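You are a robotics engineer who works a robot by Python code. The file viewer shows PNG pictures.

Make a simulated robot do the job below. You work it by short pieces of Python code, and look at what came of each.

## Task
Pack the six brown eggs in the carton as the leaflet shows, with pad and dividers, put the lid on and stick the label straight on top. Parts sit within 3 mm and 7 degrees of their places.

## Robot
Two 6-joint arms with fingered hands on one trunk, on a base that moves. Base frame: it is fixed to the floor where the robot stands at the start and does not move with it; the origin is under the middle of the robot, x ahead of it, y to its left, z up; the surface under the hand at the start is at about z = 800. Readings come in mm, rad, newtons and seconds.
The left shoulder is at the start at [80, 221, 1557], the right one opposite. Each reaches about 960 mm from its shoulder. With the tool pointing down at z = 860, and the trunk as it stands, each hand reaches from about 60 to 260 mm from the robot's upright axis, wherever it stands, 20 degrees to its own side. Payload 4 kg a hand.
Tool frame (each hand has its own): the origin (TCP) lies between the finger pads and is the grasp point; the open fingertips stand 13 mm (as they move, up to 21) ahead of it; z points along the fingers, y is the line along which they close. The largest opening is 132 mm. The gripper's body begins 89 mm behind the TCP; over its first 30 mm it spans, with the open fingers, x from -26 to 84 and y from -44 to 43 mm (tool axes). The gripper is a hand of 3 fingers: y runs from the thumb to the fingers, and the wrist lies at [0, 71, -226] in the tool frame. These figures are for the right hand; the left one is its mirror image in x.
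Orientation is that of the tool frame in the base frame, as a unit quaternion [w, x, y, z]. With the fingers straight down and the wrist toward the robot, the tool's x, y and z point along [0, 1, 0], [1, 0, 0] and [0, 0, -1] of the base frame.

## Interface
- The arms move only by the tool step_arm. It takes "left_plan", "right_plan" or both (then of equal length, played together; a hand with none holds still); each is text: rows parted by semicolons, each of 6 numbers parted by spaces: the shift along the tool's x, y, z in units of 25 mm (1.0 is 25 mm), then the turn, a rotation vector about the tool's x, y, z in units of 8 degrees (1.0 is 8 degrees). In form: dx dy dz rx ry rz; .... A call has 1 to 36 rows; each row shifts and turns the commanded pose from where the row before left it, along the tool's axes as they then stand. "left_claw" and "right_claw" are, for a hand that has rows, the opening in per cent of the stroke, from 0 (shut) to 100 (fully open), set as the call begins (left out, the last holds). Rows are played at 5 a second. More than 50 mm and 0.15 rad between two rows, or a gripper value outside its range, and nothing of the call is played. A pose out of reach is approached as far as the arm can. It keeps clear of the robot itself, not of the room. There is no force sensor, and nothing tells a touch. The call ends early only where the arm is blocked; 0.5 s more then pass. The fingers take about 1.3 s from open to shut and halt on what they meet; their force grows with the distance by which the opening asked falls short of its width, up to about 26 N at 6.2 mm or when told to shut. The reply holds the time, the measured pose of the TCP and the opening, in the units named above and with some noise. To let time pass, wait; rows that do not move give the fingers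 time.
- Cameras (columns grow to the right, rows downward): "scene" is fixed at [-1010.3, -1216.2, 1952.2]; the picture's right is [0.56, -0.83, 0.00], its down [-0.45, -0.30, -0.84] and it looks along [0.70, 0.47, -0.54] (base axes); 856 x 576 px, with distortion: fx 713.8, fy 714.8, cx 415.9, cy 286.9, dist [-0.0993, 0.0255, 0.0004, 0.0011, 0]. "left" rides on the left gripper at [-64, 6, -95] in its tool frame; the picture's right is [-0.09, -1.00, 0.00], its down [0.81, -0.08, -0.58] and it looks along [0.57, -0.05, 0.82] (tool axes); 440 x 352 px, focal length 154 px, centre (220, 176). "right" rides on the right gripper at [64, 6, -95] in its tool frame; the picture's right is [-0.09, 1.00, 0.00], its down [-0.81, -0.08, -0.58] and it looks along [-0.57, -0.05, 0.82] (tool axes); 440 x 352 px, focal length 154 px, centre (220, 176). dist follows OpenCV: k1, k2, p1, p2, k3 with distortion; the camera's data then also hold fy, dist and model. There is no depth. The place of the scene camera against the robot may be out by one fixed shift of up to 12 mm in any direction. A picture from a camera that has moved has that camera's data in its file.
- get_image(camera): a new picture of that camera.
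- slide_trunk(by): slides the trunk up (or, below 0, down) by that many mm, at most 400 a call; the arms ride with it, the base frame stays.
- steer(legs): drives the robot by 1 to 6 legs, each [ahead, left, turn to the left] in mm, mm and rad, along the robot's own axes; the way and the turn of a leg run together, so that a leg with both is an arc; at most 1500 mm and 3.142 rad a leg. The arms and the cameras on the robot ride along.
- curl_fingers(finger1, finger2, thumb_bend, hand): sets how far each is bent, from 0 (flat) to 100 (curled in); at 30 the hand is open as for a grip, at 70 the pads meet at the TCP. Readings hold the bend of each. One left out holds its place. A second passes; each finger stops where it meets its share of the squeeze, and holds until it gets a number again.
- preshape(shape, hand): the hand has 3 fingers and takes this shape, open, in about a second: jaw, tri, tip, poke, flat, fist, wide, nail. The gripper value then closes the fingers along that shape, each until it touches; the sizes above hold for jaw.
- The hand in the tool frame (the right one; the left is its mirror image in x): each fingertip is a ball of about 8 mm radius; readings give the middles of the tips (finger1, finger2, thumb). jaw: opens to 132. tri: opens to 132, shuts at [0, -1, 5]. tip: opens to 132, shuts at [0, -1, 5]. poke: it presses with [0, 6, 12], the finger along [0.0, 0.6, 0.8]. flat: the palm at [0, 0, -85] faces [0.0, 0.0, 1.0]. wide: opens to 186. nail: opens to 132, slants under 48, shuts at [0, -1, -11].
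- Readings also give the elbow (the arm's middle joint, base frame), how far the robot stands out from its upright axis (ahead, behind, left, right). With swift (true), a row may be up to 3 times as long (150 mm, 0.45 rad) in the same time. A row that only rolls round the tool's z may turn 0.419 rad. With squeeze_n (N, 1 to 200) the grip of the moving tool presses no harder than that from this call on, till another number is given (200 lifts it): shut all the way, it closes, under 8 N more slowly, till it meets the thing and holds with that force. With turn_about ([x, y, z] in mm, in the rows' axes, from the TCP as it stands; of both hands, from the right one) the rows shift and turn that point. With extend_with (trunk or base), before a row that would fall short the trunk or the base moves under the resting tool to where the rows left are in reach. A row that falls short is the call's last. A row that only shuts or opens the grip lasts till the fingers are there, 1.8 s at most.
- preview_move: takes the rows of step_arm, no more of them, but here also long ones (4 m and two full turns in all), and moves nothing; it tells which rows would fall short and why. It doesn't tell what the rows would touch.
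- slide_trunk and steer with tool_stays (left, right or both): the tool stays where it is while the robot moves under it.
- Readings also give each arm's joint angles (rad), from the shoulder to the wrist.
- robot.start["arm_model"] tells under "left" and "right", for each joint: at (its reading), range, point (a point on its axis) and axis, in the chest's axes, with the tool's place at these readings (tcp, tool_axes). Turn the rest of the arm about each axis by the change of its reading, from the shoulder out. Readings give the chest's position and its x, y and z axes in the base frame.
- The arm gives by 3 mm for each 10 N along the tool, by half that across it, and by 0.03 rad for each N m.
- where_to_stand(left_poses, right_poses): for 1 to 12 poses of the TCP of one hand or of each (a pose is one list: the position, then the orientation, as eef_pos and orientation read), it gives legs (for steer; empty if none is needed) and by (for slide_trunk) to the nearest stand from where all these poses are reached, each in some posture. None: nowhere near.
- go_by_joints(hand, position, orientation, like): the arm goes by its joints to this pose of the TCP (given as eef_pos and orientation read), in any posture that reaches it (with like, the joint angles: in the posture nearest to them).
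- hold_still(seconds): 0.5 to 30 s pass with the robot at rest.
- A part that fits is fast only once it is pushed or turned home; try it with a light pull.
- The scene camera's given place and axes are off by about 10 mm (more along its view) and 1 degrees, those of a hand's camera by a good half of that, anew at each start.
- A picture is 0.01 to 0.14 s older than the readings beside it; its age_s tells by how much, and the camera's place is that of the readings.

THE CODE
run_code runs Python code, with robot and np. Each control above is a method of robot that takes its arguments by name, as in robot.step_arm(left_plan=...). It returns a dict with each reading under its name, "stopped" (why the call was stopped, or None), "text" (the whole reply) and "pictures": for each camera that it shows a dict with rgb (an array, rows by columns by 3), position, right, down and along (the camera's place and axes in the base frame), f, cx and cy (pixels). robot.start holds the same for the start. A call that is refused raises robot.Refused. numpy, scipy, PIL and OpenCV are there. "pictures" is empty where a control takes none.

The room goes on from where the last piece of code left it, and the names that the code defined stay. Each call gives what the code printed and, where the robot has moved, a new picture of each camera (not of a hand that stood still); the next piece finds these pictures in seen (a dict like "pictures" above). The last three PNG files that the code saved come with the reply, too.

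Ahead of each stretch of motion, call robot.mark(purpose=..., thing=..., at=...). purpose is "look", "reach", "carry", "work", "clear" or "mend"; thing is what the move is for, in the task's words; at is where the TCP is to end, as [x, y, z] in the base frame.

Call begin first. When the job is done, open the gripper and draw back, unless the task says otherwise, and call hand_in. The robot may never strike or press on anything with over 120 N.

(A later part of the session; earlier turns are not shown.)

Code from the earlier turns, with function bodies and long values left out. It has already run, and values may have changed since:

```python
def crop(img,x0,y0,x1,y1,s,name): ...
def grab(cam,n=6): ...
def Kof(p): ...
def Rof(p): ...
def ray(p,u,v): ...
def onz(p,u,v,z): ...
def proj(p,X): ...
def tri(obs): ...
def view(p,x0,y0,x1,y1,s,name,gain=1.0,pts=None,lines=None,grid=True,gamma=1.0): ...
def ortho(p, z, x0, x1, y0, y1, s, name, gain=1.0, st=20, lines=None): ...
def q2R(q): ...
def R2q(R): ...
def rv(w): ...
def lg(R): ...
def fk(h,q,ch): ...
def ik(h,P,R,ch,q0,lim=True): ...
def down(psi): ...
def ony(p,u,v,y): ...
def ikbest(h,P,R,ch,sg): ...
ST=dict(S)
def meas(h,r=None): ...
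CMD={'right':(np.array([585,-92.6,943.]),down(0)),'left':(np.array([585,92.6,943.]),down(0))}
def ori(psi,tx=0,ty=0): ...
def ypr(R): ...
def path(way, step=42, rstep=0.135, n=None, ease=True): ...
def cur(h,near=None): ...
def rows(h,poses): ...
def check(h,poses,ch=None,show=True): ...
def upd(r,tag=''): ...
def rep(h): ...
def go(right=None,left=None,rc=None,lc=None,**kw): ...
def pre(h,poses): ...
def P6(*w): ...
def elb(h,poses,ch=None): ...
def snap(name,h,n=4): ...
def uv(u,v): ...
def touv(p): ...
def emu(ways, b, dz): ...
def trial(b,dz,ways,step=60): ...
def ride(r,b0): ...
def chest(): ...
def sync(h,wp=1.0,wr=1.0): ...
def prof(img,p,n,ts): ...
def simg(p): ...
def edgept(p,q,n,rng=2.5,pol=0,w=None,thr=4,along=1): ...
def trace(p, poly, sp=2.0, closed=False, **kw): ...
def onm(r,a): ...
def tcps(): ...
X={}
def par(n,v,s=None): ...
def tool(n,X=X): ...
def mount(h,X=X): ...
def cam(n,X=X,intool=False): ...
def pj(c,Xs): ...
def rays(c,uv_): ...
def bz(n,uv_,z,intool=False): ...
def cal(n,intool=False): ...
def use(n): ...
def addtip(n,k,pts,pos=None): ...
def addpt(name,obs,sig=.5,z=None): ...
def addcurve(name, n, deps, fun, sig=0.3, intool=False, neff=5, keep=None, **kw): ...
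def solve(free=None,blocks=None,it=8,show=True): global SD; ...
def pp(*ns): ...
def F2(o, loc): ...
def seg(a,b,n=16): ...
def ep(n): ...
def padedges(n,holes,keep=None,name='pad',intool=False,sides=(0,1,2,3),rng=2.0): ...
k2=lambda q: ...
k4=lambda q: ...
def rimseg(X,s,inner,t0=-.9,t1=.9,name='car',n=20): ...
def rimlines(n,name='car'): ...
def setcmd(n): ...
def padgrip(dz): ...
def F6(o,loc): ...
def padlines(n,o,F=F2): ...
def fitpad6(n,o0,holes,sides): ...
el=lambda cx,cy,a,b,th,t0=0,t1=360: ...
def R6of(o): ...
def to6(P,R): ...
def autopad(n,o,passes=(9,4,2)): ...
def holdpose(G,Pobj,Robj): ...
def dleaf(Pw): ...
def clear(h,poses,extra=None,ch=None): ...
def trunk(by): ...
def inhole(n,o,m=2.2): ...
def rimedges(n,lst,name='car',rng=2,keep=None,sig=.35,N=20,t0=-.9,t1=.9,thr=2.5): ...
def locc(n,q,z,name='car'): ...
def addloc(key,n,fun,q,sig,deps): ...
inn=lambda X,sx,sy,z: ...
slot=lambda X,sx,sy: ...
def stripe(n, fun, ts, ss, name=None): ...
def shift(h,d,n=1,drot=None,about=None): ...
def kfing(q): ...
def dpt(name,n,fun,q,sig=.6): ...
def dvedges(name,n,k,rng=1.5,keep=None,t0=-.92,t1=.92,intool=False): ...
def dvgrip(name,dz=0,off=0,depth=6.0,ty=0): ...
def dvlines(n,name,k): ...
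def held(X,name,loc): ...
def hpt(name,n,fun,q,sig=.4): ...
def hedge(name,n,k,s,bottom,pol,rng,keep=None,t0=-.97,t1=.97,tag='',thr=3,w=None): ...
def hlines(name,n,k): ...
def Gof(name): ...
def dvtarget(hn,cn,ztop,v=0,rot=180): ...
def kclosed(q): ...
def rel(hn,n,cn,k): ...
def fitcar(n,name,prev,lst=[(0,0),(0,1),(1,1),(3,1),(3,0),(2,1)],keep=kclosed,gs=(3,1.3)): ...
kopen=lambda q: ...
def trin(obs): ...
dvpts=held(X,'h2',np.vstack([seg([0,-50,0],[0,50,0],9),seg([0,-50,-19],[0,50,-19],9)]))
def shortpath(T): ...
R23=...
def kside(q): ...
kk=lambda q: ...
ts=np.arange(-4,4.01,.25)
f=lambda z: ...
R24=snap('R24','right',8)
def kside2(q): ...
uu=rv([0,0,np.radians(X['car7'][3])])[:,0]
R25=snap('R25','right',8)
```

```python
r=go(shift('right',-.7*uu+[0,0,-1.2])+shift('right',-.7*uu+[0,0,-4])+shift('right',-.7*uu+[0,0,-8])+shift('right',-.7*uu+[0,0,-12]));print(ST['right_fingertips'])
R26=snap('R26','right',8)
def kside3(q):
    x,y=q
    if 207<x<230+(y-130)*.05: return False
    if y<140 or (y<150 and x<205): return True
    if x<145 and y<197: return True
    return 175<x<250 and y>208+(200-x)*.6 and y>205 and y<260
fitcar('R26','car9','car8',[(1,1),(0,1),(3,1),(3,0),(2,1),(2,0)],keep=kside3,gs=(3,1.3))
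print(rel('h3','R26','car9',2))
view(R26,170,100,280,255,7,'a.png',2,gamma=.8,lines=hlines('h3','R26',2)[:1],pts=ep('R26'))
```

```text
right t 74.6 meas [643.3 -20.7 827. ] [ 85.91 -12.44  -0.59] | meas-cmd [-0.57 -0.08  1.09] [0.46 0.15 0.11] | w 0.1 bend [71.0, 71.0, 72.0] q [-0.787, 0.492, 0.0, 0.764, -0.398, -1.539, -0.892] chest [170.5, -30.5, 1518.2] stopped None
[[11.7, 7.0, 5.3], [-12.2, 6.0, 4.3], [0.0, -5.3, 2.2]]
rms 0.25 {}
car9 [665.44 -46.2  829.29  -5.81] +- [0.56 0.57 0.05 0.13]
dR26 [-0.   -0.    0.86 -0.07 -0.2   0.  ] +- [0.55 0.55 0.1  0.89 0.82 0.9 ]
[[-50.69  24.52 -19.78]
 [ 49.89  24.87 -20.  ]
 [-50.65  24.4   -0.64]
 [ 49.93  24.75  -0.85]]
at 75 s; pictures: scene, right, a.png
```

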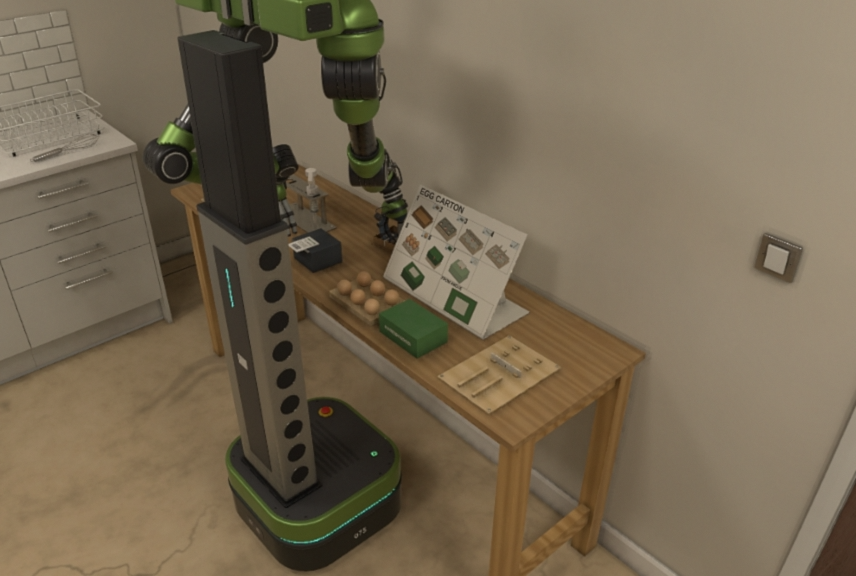

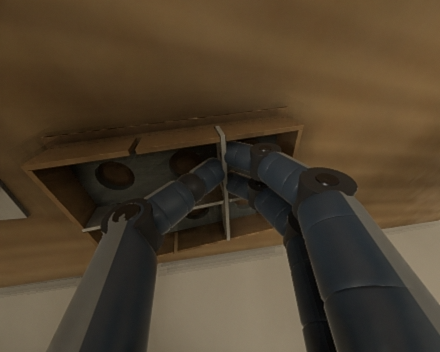

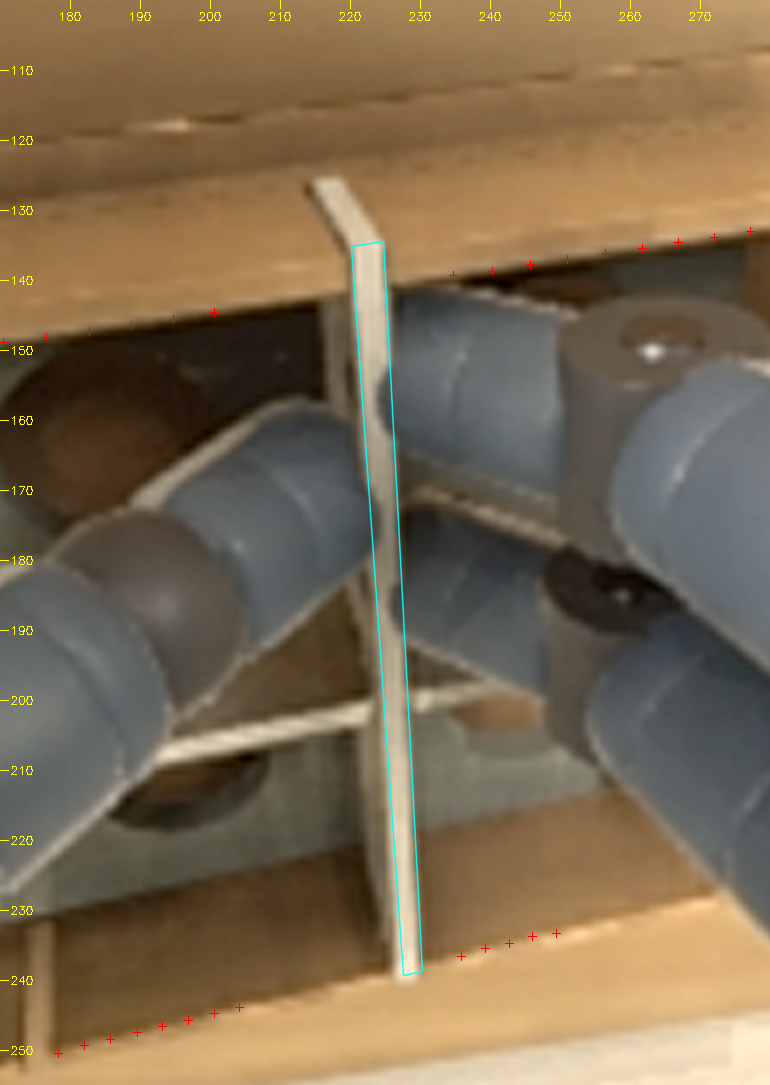

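```python
setcmd('R26')
robot.mark(purpose='clear',thing='short divider',at=list(CMD['right'][0]+[0,0,30]))
r=go([CMD['right']],rc=9)
c0=cur('right',90)
hv=dvgrip('dv1',27,23.3,5.3)
pr=path([c0,[c0[0]-1,c0[1],852]+c0[3:],uv(570,145)+[885,90,-12,0],uv(470,85)+[905,102,-11,0],uv(422,-130)+[915,92,-2,0],uv(437,-290)+[912,47,0,0],uv(437,-405)+[895,17,0,0],uv(438,-490)+[870,-5,0,0],hv],step=46,rstep=.145)
pr=shift('right',[0,0,8])+pr
check('right',pr);clear('right',pr);t=robot.preview_move(right_plan=rows('right',pr))['text'];print(t);print([p[0].round().tolist() for p in pr[:4]])
if 'every row' in t:
    robot.mark(purpose='reach',thing='short divider',at=dvgrip('dv1',0,23.3,5.3)[:3])
    r=go(pr,rc=12)
    R27=snap('R27','right',6);use('R27')
    for g in(4,1.5):
        dvedges('dv1','R27',2,g);solve(['dR27'])
    pp('dR27')
    view(R27,100,0,300,260,4.5,'a.png',1.3,pts=ep('R27'),lines=dvlines('R27','dv1',2))
```

```text
right t 75.8 meas [644.7 -19.2 825.8] [ 85.91 -12.44  -0.59] | meas-cmd [ 1.26  1.49 -1.75] [ 0.1   0.06 -0.01] | w 11.4 bend [67.0, 66.0, 66.0] q [-0.787, 0.494, 0.0, 0.759, -0.398, -1.536, -0.89] chest [170.7, -30.5, 1518.0] stopped None
right 25 0.45/5 0.39/5 0.25/5 0.17/5 0.13/5 0.11/5 0.07/5 0.06/5 0.06/5 0.08/5 0.13/5 0.18/5 0.19/5 0.18/5 0.16/5 0.15/5 0.14/5 0.14/5 0.13/5 0.12/5 0.11/5 0.10/5 0.09/5 0.09/5 0.09/5 [ 0.89  0.09  0.    1.39 -0.55 -1.92 -0.94]
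leaflet gap [77, 75, 73, 60, 44, 43, 58, 74, 81, 86, 87, 85, 82, 79, 76, 73, 66, 58, 50, 43, 36, 31, 49, 76, 85] wall gap 90.0
every row is in reach
right fingertips at the last pose, as now bent (base frame): [[307.0, -606.0, 846.0], [300.0, -629.0, 846.0], [276.0, -610.0, 847.0]]
[[643.0, -21.0, 836.0], [643.0, -21.0, 850.0], [611.0, -7.0, 877.0], [569.0, -3.0, 890.0]]
right t 82.0 meas [ 290.7 -613.5  849.2] [-15.85  -0.25  -0.05] | meas-cmd [ 0.91  0.11 -3.11] [-0.11 -0.23 -0.1 ] | w 15.1 bend [65.0, 65.0, 65.0] q [0.887, 0.079, 0.0, 1.396, -0.545, -1.916, -0.937] chest [168.7, -32.9, 1516.5] stopped None
rms 0.75 {}
rms 0.45 {}
dR27 [ 0.34 -0.1   0.02 -0.   -0.02  0.13] +- [0.17 0.53 0.55 0.9  0.9  0.86]
at 82 s; pictures: scene, right, a.png
```

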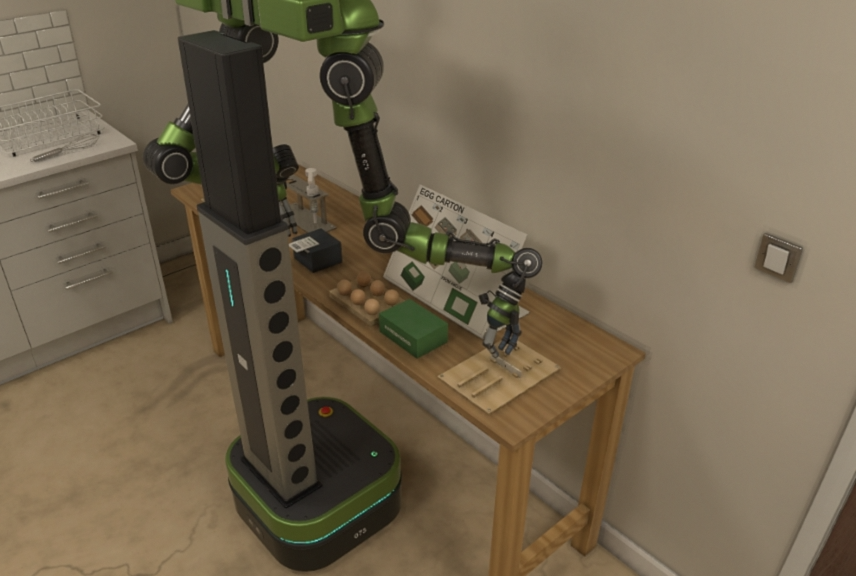

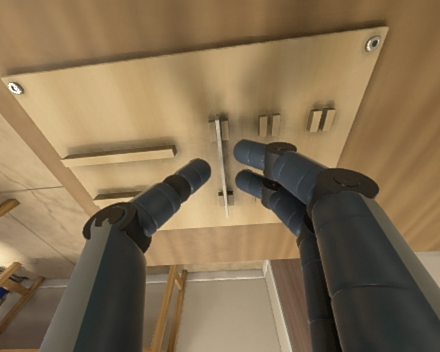

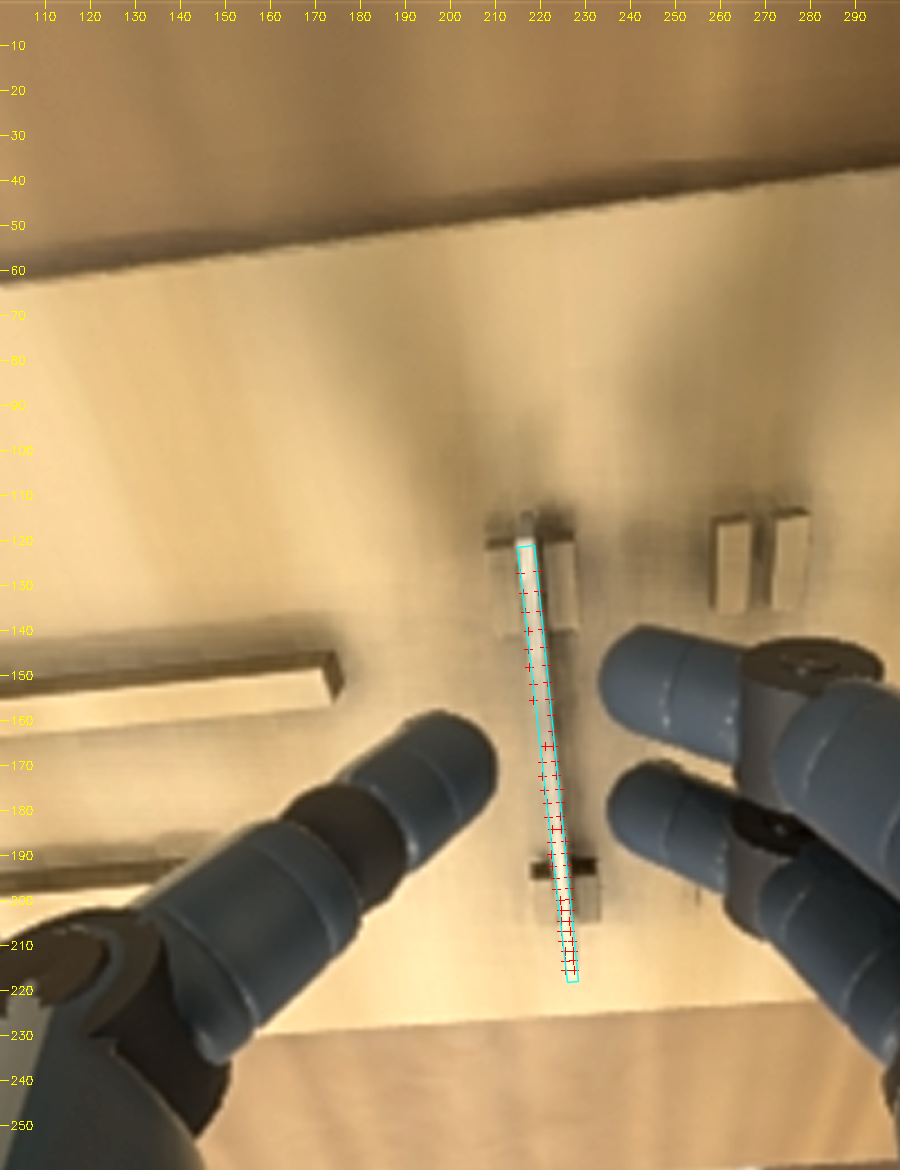

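```python
dpt('dv1','R27',lambda d:[0,d[2],0],(216.8,119.6),.4);dpt('dv1','R27',lambda d:[0,-d[2],0],(227.2,217.5),.5);addpt('scrNL',[('R27',15,88)],1.0)
solve(['dR27']);pp('dR27')
setcmd('R27')
a=dvgrip('dv1',0,23.5,5.6);a[0]+=.3
r=go(path([cur('right'),a],step=11))
r=go([CMD['right']],rc=0);print(ST['right_fingertips'])
robot.mark(purpose='carry',thing='short divider',at=[641,-69,827])
r=go(shift('right',[0,0,8])+shift('right',[0,0,20])+shift('right',[0,0,29]));print(ST['right_fingertips'])
R28=snap('R28','right',6);use('R28')
view(R28,190,110,260,250,8,'a.png',1.3)
```

```text
rms 0.42 {}
dR27 [ 0.08 -0.95 -0.01 -0.11 -0.09  0.19] +- [0.1  0.22 0.36 0.89 0.89 0.84]
right t 83.1 meas [ 289.5 -612.8  826.9] [-15.85  -0.25  -0.05] | meas-cmd [-0.65  0.61  1.89] [-0.11 -0.23 -0.1 ] | w 15.1 bend [65.0, 65.0, 65.0] q [0.89, 0.089, 0.0, 1.314, -0.534, -1.854, -0.901] chest [168.8, -33.0, 1516.6] stopped None
right t 84.3 meas [ 291.1 -614.3  825.9] [-15.78  -0.32   0.04] | meas-cmd [ 0.95 -0.89  0.89] [-0.04 -0.32 -0.03] | w 0.7 bend [70.0, 70.0, 74.0] q [0.888, 0.089, 0.0, 1.314, -0.532, -1.852, -0.901] chest [170.0, -32.9, 1517.5] stopped None
[[12.1, 9.4, 5.5], [-12.8, 8.0, 5.4], [0.3, -4.2, 1.5]]
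right t 85.4 meas [ 290.  -612.5  853.9] [-15.78  -0.25  -0.05] | meas-cmd [-0.15  0.91 -0.11] [-0.11 -0.23 -0.03] | w 0.3 bend [70.0, 70.0, 74.0] q [0.888, 0.07, 0.0, 1.424, -0.548, -1.932, -0.949] chest [168.6, -32.6, 1517.5] stopped None
[[12.4, 7.2, 5.3], [-11.7, 7.6, 5.4], [0.3, -4.2, 1.5]]
at 85 s; pictures: scene, right, a.png
```

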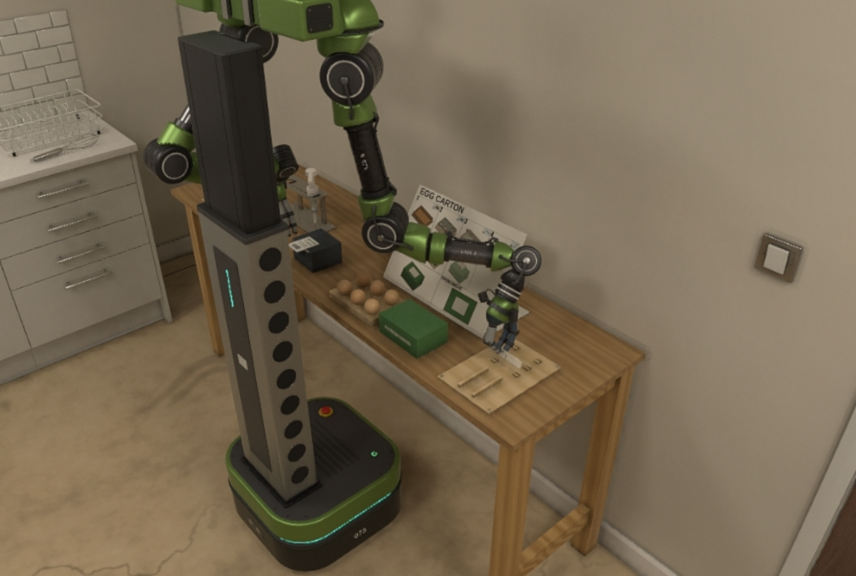

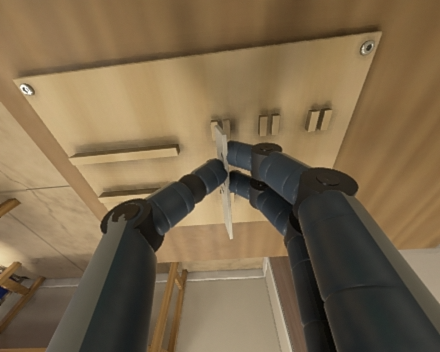

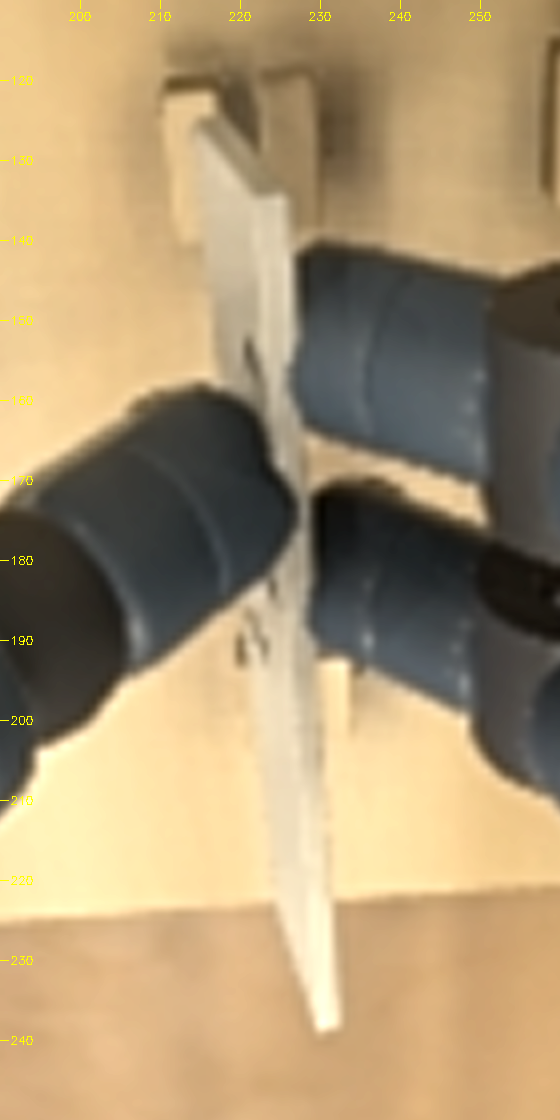

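```python
par('h4',X['h2'],[5,2,1.5,5,1,10])
hpt('h4','R28',lambda d:[d[0],d[2],0],(226,134));hpt('h4','R28',lambda d:[0,d[2],-d[3]],(215.7,124.6),.5);hpt('h4','R28',lambda d:[0,-d[2],0],(231.2,238.8))
solve(['h4'],show=False)
kk=lambda q:q[1]<140 or q[1]>203 or(q[0]<220 and q[1]<155)
for g in(1.5,1):
    hedge('h4','R28',2,1,0,1,g,kk,w=[-.7,0,1]);hedge('h4','R28',2,-1,1,-1,g,kk,w=[-.7,0,1]);solve(['h4']);pp('h4')
setcmd('R28')
X['car9'][:2]=np.mean([X[k][:2] for k in('car5','car6','car7','car8','car9')],0)
T=dvtarget('h4','car9',27,-24.2,90);TF=dvtarget('h4','car9',-1,-24.2,90);print(T)
pr=path([cur('right'),uv(438,-480)+[878,-2,0,0],uv(437,-405)+[905,17,0,0],uv(437,-290)+[920,47,0,0],uv(422,-130)+[918,92,-2,0],uv(468,80)+[905,102,-11,0],uv(575,125)+[882,90,T[4],0],T],step=46,rstep=.145)
check('right',pr+[P6(*TF)]);clear('right',pr+[P6(*TF)],dvpts);t=robot.preview_move(right_plan=rows('right',pr))['text'];print(t)
if 'every row' in t:
    r=go(pr);print(ST['right_fingertips'])
    R29=snap('R29','right',8);use('R29')
    view(R29,90,60,380,270,4.5,'a.png',2.0,gamma=.8,lines=rimlines('R29','car9'))
    view(R29,195,105,250,250,8,'b.png',2.0,gamma=.8)
```

```text
rms 0.66 {}
h4 [  2.08 -23.82   0.84  -0.67   0.68  13.79] +- [0.07 0.41 0.78 0.1  0.56 0.38]
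rms 0.64 {}
h4 [  2.08 -23.81   0.86  -0.66   0.69  13.84] +- [0.07 0.41 0.78 0.1  0.56 0.38]
[np.float64(640.3461739874434), np.float64(-69.45177072542377), np.float64(854.6129288058211), np.float64(84.95324227858583), np.float64(-13.829385588688497), np.float64(-0.8681352789058694)]
right 25 0.07/5 0.07/5 0.08/5 0.08/5 0.09/5 0.10/5 0.11/5 0.11/5 0.12/5 0.14/5 0.15/5 0.17/5 0.16/5 0.12/5 0.07/5 0.04/5 0.04/5 0.06/5 0.10/5 0.15/5 0.19/5 0.26/5 0.34/5 0.37/5 0.46/5 [-0.69  0.39  0.    0.92 -0.4  -1.55 -0.98]
leaflet gap [72, 48, 34, 41, 49, 42, 37, 34, 31, 30, 31, 33, 36, 40, 40, 38, 45, 65, 43, 28, 39, 48, 36, 35, 30] wall gap 61.0
every row is in reach
right fingertips at the last pose, as now bent (base frame): [[627.0, -58.0, 851.0], [651.0, -61.0, 850.0], [638.0, -72.0, 851.0]]
right t 91.3 meas [639.5 -69.2 851.5] [ 85.1  -13.93  -0.56] | meas-cmd [-0.85  0.25 -3.11] [0.13 0.29 0.23] | w 0.2 bend [71.0, 71.0, 73.0] q [-0.696, 0.342, 0.0, 1.08, -0.396, -1.651, -1.025] chest [169.5, -30.4, 1515.9] stopped None
[[11.5, 6.7, 4.9], [-11.8, 5.9, 5.2], [0.5, -5.2, 3.3]]
at 91 s; pictures: scene, right, a.png, b.png
```

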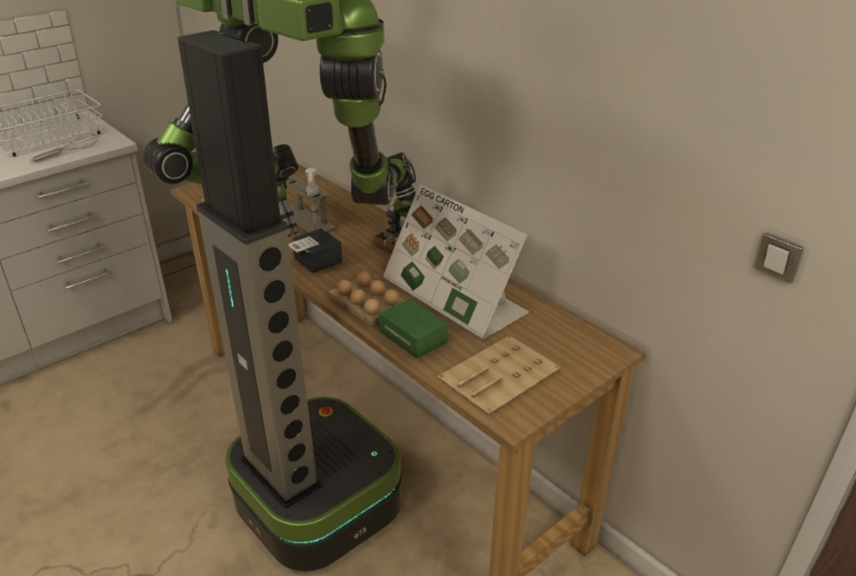

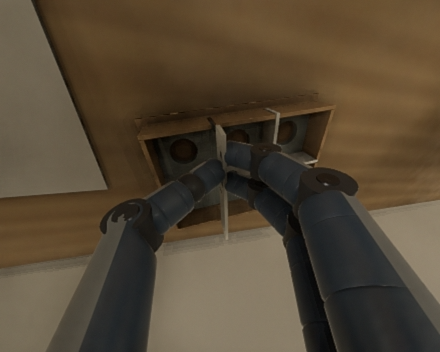

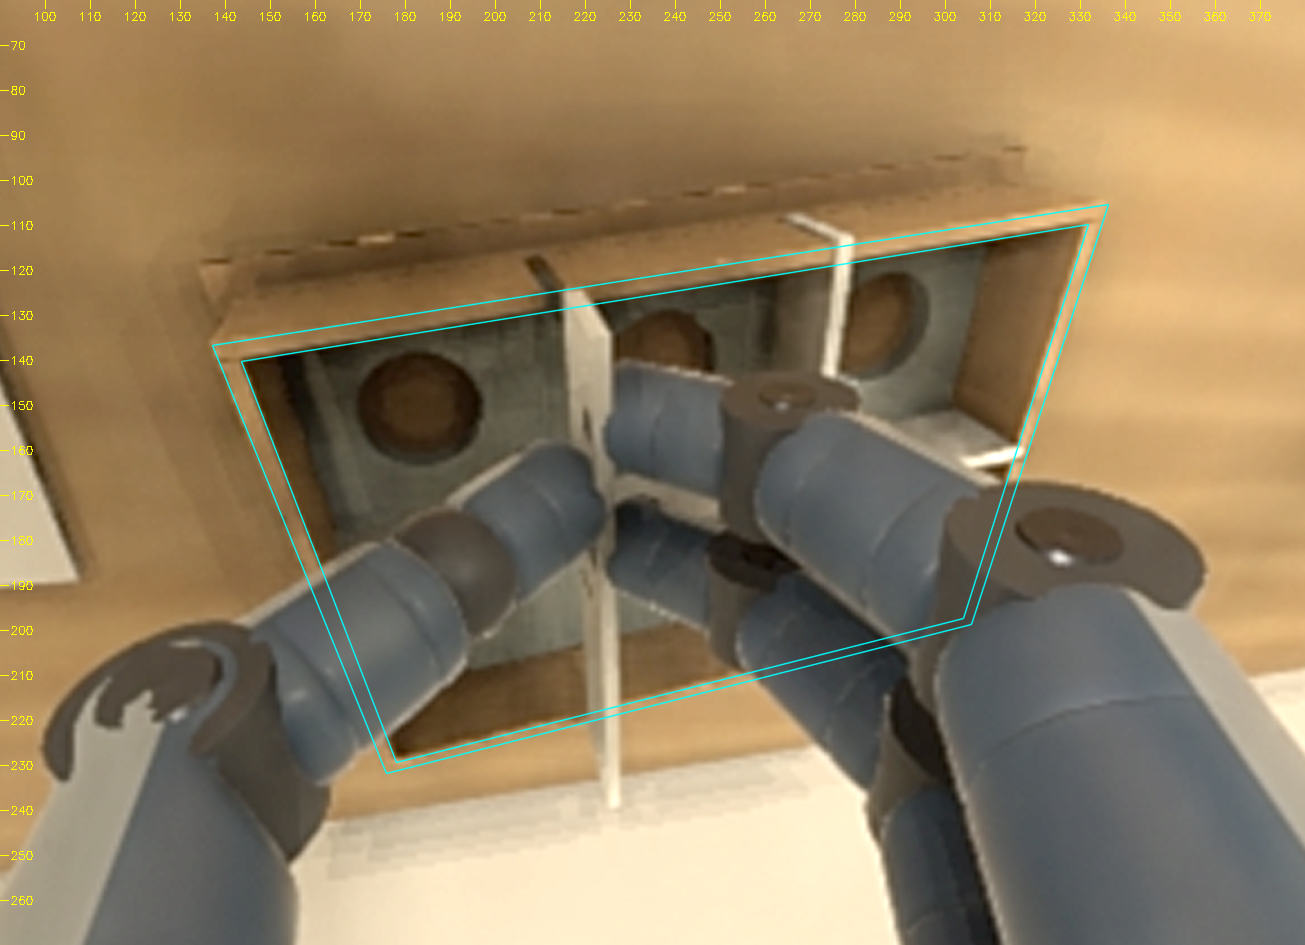

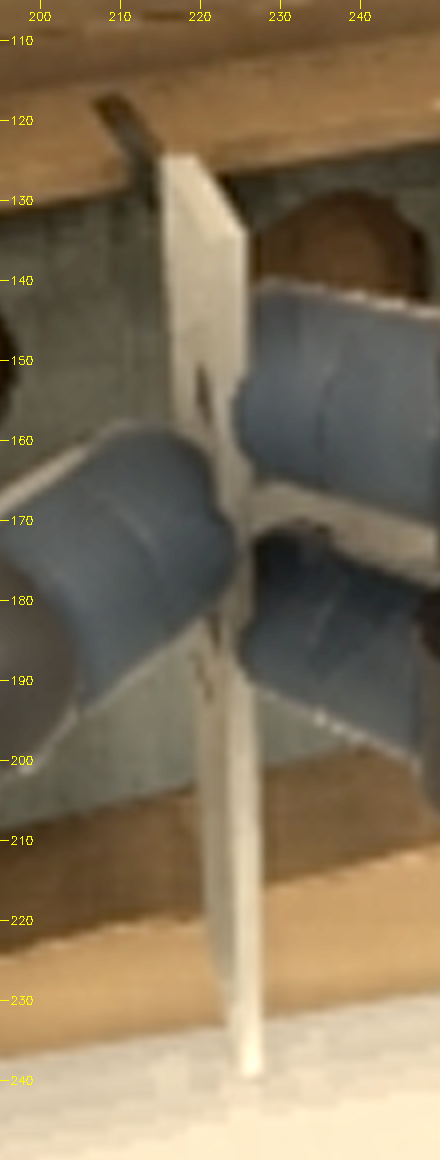

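```python
def kR(q):
    x,y=q
    if 207<x<230+(y-130)*.03: return False
    if 270<x<282: return False
    if y<139 or (y<150 and x<205): return True
    if x<175 and y<183: return True
    if x>305 and y<156: return True
    return 180<x<250 and y>208+(200-x)*.6 and y>205 and y<260
LST=[(1,1),(0,1),(3,1),(3,0),(2,1),(2,0)]
fitcar('R29','carA','car9',LST,keep=kR,gs=(2.5,1.3))
def fitshort(name,prev,n,pts,kk=lambda q:q[1]<139 or 192<q[1]<232 or(q[0]<220 and q[1]<156)):
    par(name,X[prev].copy(),[2,.6,.8,4,.7,4])
    if pts:
        hpt(name,n,lambda d:[d[0],d[2],0],pts[0]);hpt(name,n,lambda d:[0,d[2],-d[3]],pts[1],.4);hpt(name,n,lambda d:[0,-d[2],0],pts[2],.5)
        solve([name],show=False)
    for g in(1.5,1):
        hedge(name,n,2,1,0,1,g,kk,w=[0,0,1]);hedge(name,n,2,-1,1,-1,g,kk,w=[0,0,1]);solve([name],show=g==1)
    pp(name)
fitshort('h5','h4','R29',[(225.9,133.8),(217.3,124.3),(226.3,239.5)])
print(rel('h5','R29','carA',2))
ts=np.arange(-4,4.01,.25)
print('near right slot low',stripe('R29',lambda t,s:F2(X['carA'],[-50.1,-24.2+t,s])[0],ts,np.linspace(-16,-8,5))[:,0].round().astype(int).tolist())
view(R29,120,90,350,250,5.5,'a.png',2,gamma=.8,pts=ep('R29'),lines=hlines('h5','R29',2))
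```

```text
rms 0.27 {}
carA [666.17 -45.91 829.3   -5.81] +- [0.56 0.56 0.05 0.15]
dR29 [-0.    0.    0.35 -0.07 -0.13  0.  ] +- [0.55 0.55 0.12 0.87 0.87 0.9 ]
rms 0.44 {}
h5 [  0.07 -23.7    0.99  -3.08   0.35  11.62] +- [0.07 0.27 0.55 0.1  0.43 0.33]
[[-51.11 -22.59   5.61]
 [ 49.39 -26.47   4.72]
 [-50.97 -23.36  24.73]
 [ 49.53 -27.24  23.84]]
near right slot low [59, 59, 59, 59, 59, 59, 58, 55, 50, 43, 35, 29, 26, 25, 25, 27, 27, 28, 27, 28, 29, 31, 35, 40, 46, 51, 54, 56, 57, 57, 57, 58, 58]
at 91 s; pictures: a.png
```

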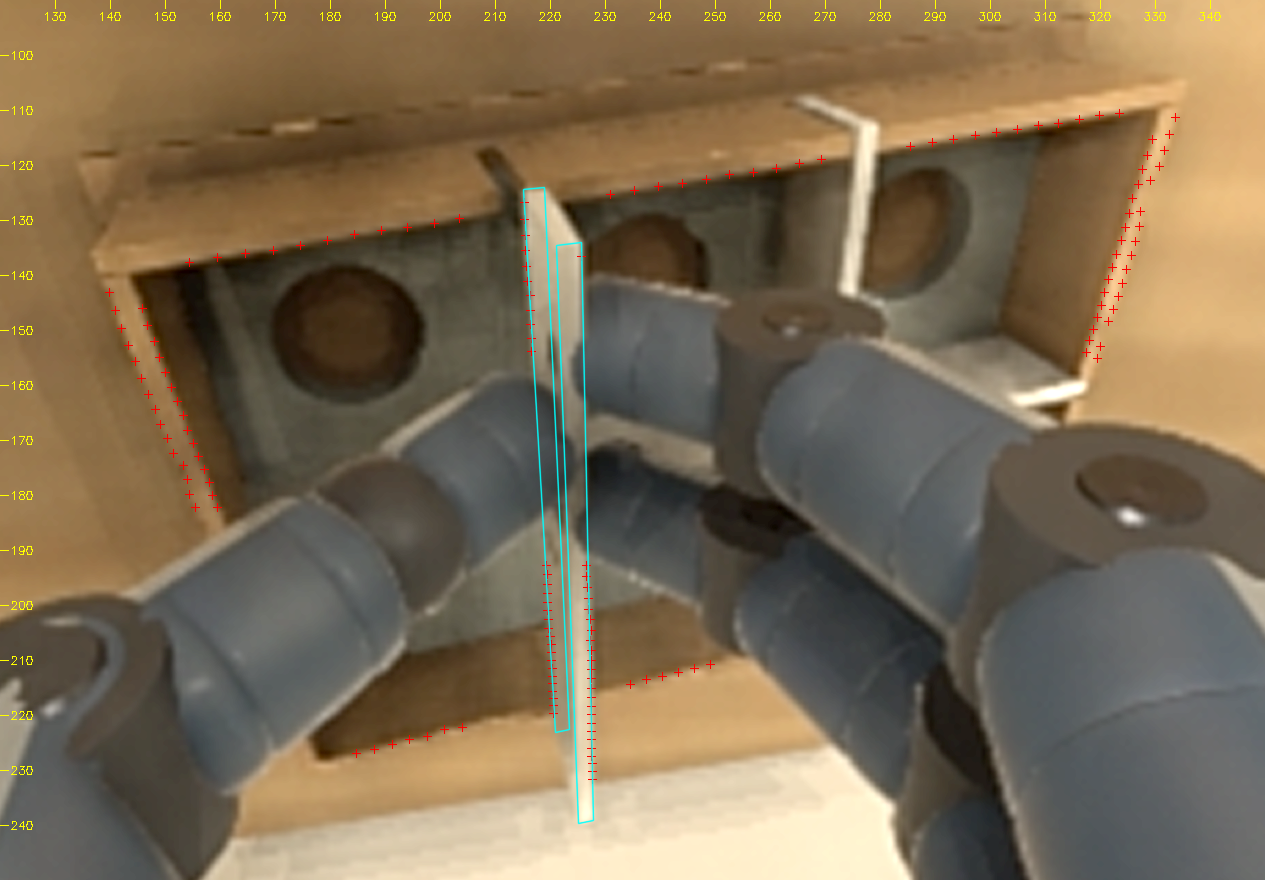

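```python
setcmd('R29')
f=lambda z:P6(*dvtarget('h5','carA',19.15+z,-24.25,90))
r=go([f(1.5)]);print(ST['right_fingertips'])
R30=snap('R30','right',8)
fitcar('R30','carB','carA',LST,keep=kR,gs=(2.5,1.3))
fitshort('h6','h5','R30',None)
print(rel('h6','R30','carB',2))
view(R30,195,105,250,250,8,'b.png',2.0,gamma=.8,lines=hlines('h6','R30',2)[:1])
```

```text
right t 91.9 meas [639.8 -70.2 849.4] [ 87.09 -11.5   -0.86] | meas-cmd [-0.27 -1.46  0.84] [-0.08  0.13 -0.25] | w 0.2 bend [71.0, 71.0, 73.0] q [-0.714, 0.356, 0.0, 1.044, -0.436, -1.641, -1.031] chest [169.7, -30.1, 1515.8] stopped None
[[11.5, 6.7, 4.9], [-11.8, 5.9, 5.2], [0.5, -5.2, 3.3]]
rms 0.29 {}
carB [666.79 -46.35 829.3   -5.69] +- [0.56 0.56 0.05 0.15]
dR30 [ 0.   -0.   -0.34  0.04  0.02 -0.  ] +- [0.55 0.55 0.12 0.87 0.86 0.9 ]
rms 0.4 {}
h6 [  0.02 -23.7    0.99  -3.     0.38  11.37] +- [0.08 0.6  0.8  0.11 0.69 0.37]
[[-51.12 -24.67   1.97]
 [ 49.46 -25.22   1.77]
 [-51.08 -24.74  21.11]
 [ 49.49 -25.29  20.91]]
at 92 s; pictures: scene, right, b.png
```

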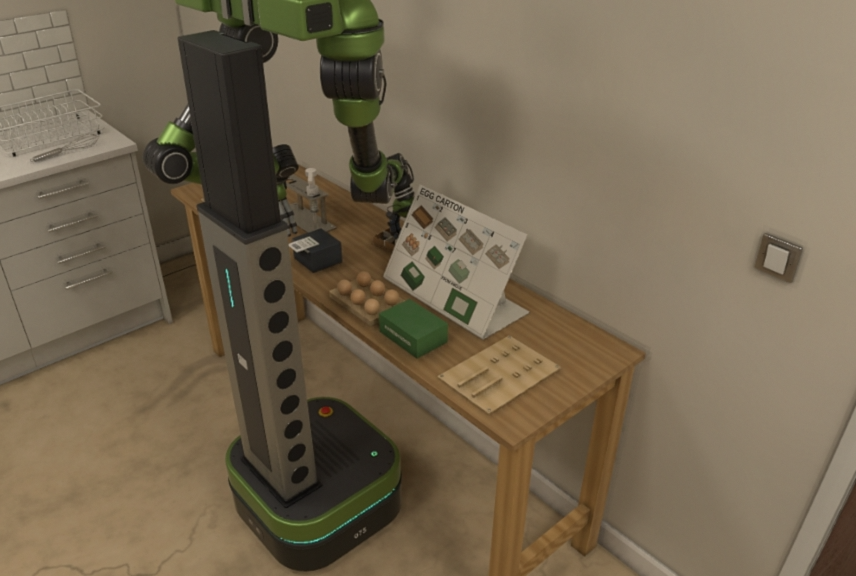

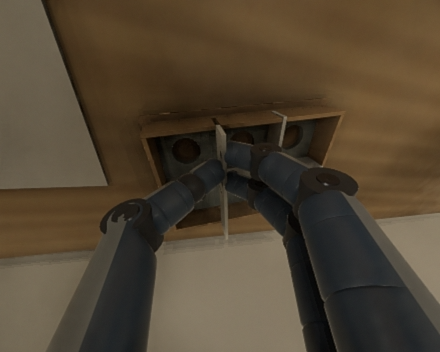

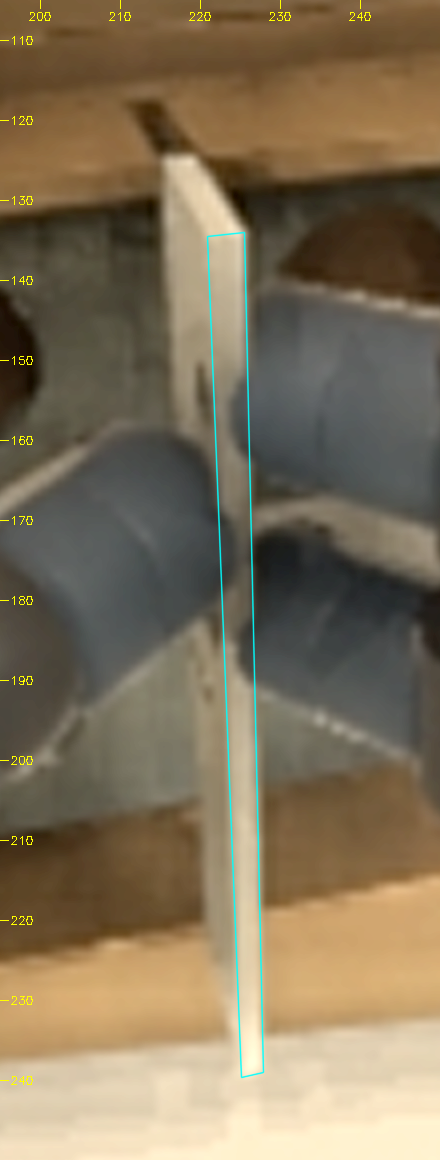

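```python
setcmd('R30')
f=lambda z:P6(*dvtarget('h6','carB',19.15+z,-24.2,90))
r=go([f(1.2),f(.8),f(-.8),f(-3.5)]);print(ST['right_fingertips'])
R31=snap('R31','right',8)
fitcar('R31','carC','carB',LST,keep=kR,gs=(2.5,1.3))
fitshort('h7','h6','R31',None)
print(rel('h7','R31','carC',2))
view(R31,195,105,250,250,8,'b.png',2.0,gamma=.8,lines=hlines('h6','R31',2)[:1])
```

```text
right t 93.1 meas [640.  -67.6 843.8] [ 87.7  -10.93  -1.28] | meas-cmd [-0.75  1.51  0.23] [-0.41 -0.26  0.24] | w 0.2 bend [71.0, 71.0, 73.0] q [-0.721, 0.363, 0.0, 1.023, -0.447, -1.625, -1.025] chest [169.4, -30.4, 1515.9] stopped None
[[11.5, 6.7, 4.9], [-11.8, 5.9, 5.2], [0.5, -5.2, 3.3]]
rms 0.26 {}
carC [666.9  -45.66 829.29  -5.8 ] +- [0.56 0.56 0.05 0.15]
dR31 [ 0.   -0.    0.76  0.23  0.12  0.  ] +- [0.55 0.55 0.11 0.87 0.86 0.9 ]
rms 0.6 {}
h7 [  0.22 -23.7    0.99  -2.6    0.51  11.29] +- [0.08 0.6  0.8  0.11 0.69 0.38]
[[-50.72 -23.81  -1.82]
 [ 49.85 -22.42  -1.29]
 [-50.82 -23.74  17.32]
 [ 49.74 -22.35  17.86]]
at 93 s; pictures: scene, right, b.png
```

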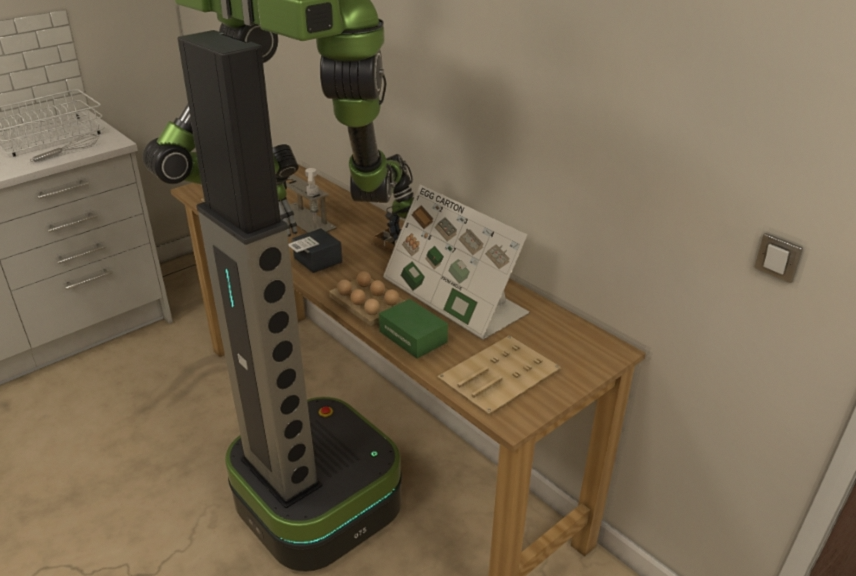

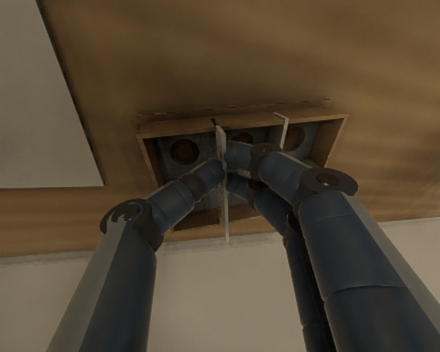

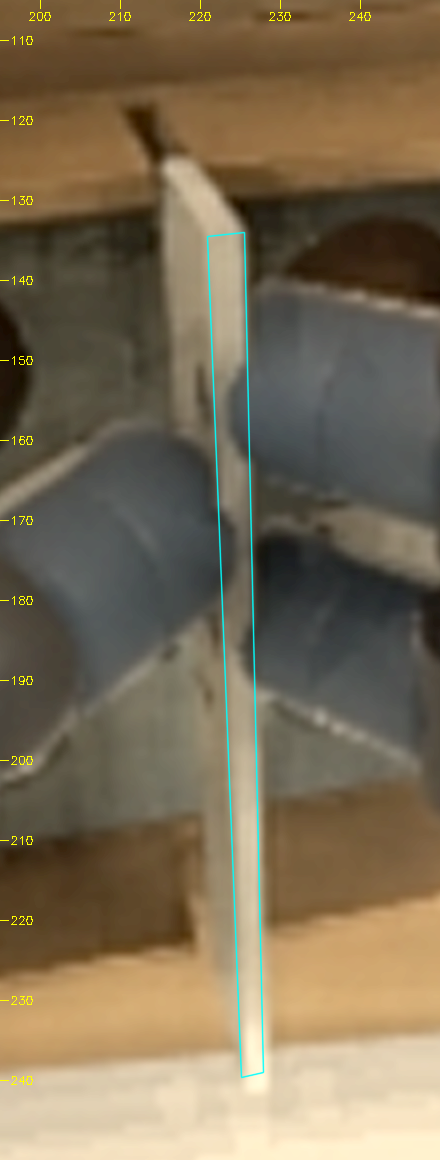

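```python
view(R31,205,110,240,145,22,'a.png',2.0,gamma=.8);view(R31,205,205,245,250,20,'b.png',1.7,gamma=1.2);view(R30,205,205,245,250,20,'c.png',1.7,gamma=1.2)
```

```text
at 93 s; pictures: a.png, b.png, c.png
```

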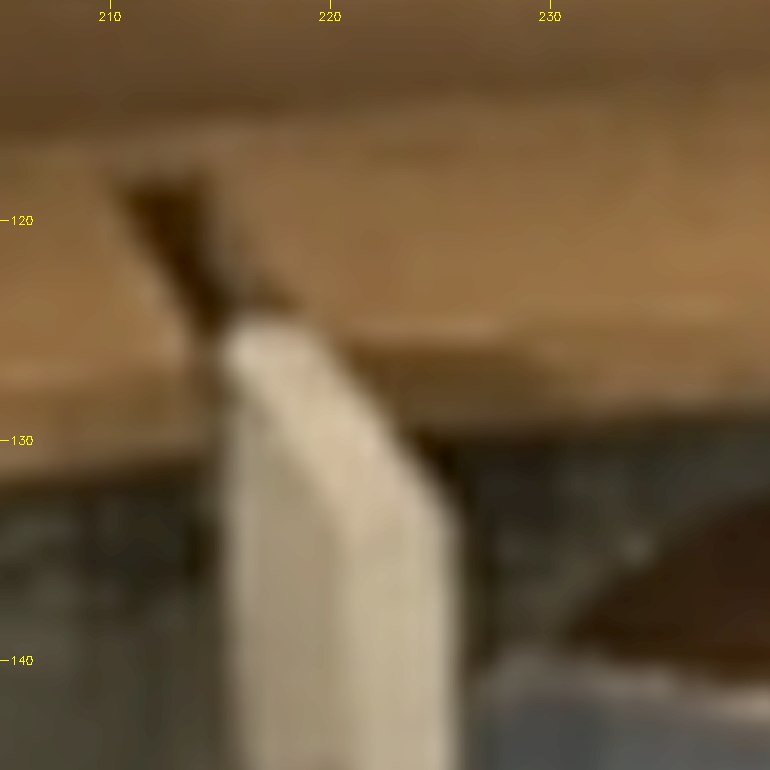

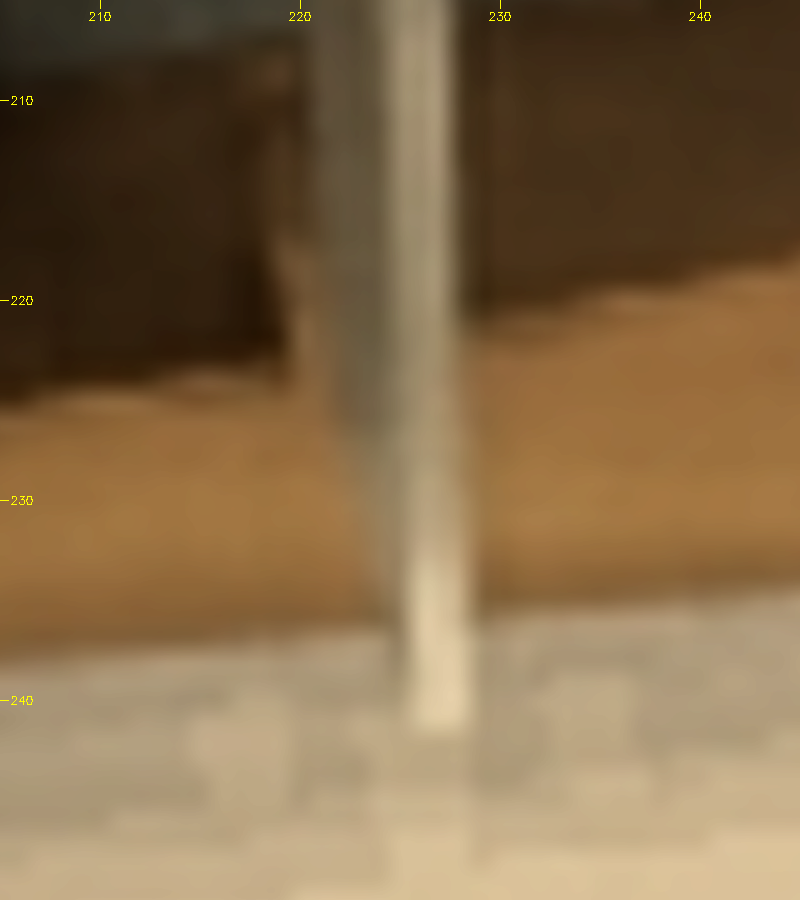

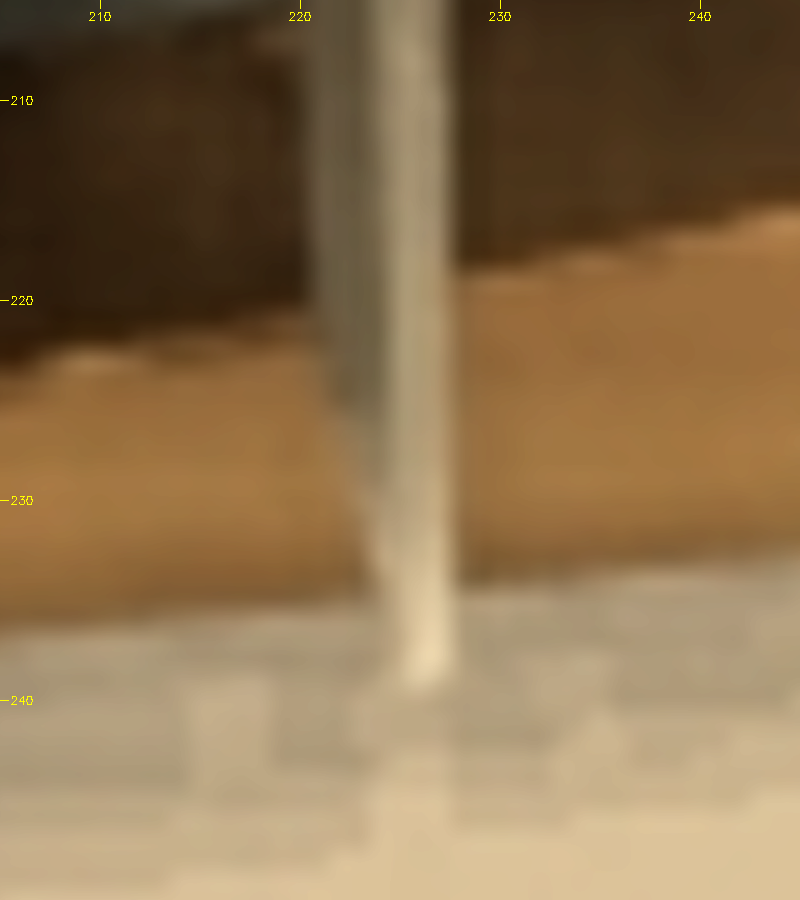

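```python
robot.mark(purpose='mend',thing='short divider',at=list(CMD['right'][0]))
vv=rv([0,0,np.radians(X['carC'][3])])[:,1];uu=rv([0,0,np.radians(X['carC'][3])])[:,0]
P,R=CMD['right'];ne=P+R@[26,0,17]
r=go(shift('right',[0,0,1.0])+shift('right',np.array([0,0,1.0])-.45*vv+.3*uu,1,[0,0,-.6],ne));print(ST['right_fingertips'])
R32=snap('R32','right',8)
fitcar('R32','carD','carC',LST,keep=kR,gs=(2.5,1.3))
X['h7'][4]-=1.6;X['h7'][2]+=.8
fitshort('h8','h7','R32',None)
print(rel('h8','R32','carD',2))
view(R32,205,110,240,145,22,'a.png',2.0,gamma=.8);view(R32,205,205,245,250,20,'b.png',1.7,gamma=1.2,lines=hlines('h8','R32',2)[:1])
```

```text
right t 93.8 meas [639.5 -68.3 845.9] [ 87.12 -11.51  -1.09] | meas-cmd [-1.45  1.55  1.33] [ 0.17 -0.11  0.29] | w 0.2 bend [71.0, 71.0, 72.0] q [-0.717, 0.361, 0.0, 1.026, -0.44, -1.63, -1.025] chest [169.5, -30.3, 1515.8] stopped None
[[12.1, 7.3, 3.3], [-11.8, 5.9, 5.2], [-0.3, -7.1, 3.3]]
rms 0.27 {}
carD [666.57 -46.17 829.3   -6.29] +- [0.56 0.56 0.05 0.15]
dR32 [-0.    0.   -0.19 -0.41 -0.42 -0.  ] +- [0.55 0.55 0.11 0.87 0.86 0.9 ]
rms 2.0 {'h8e-11@R32': 3.5}
h8 [ -0.11 -23.7    1.79  -3.08  -1.28  10.94] +- [0.08 0.6  0.8  0.13 0.69 0.4 ]
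[[-50.17 -23.84  -2.47]
 [ 50.37 -23.63   0.52]
 [-50.74 -24.02  16.67]
 [ 49.8  -23.81  19.65]]
at 94 s; pictures: scene, a.png, b.png
```

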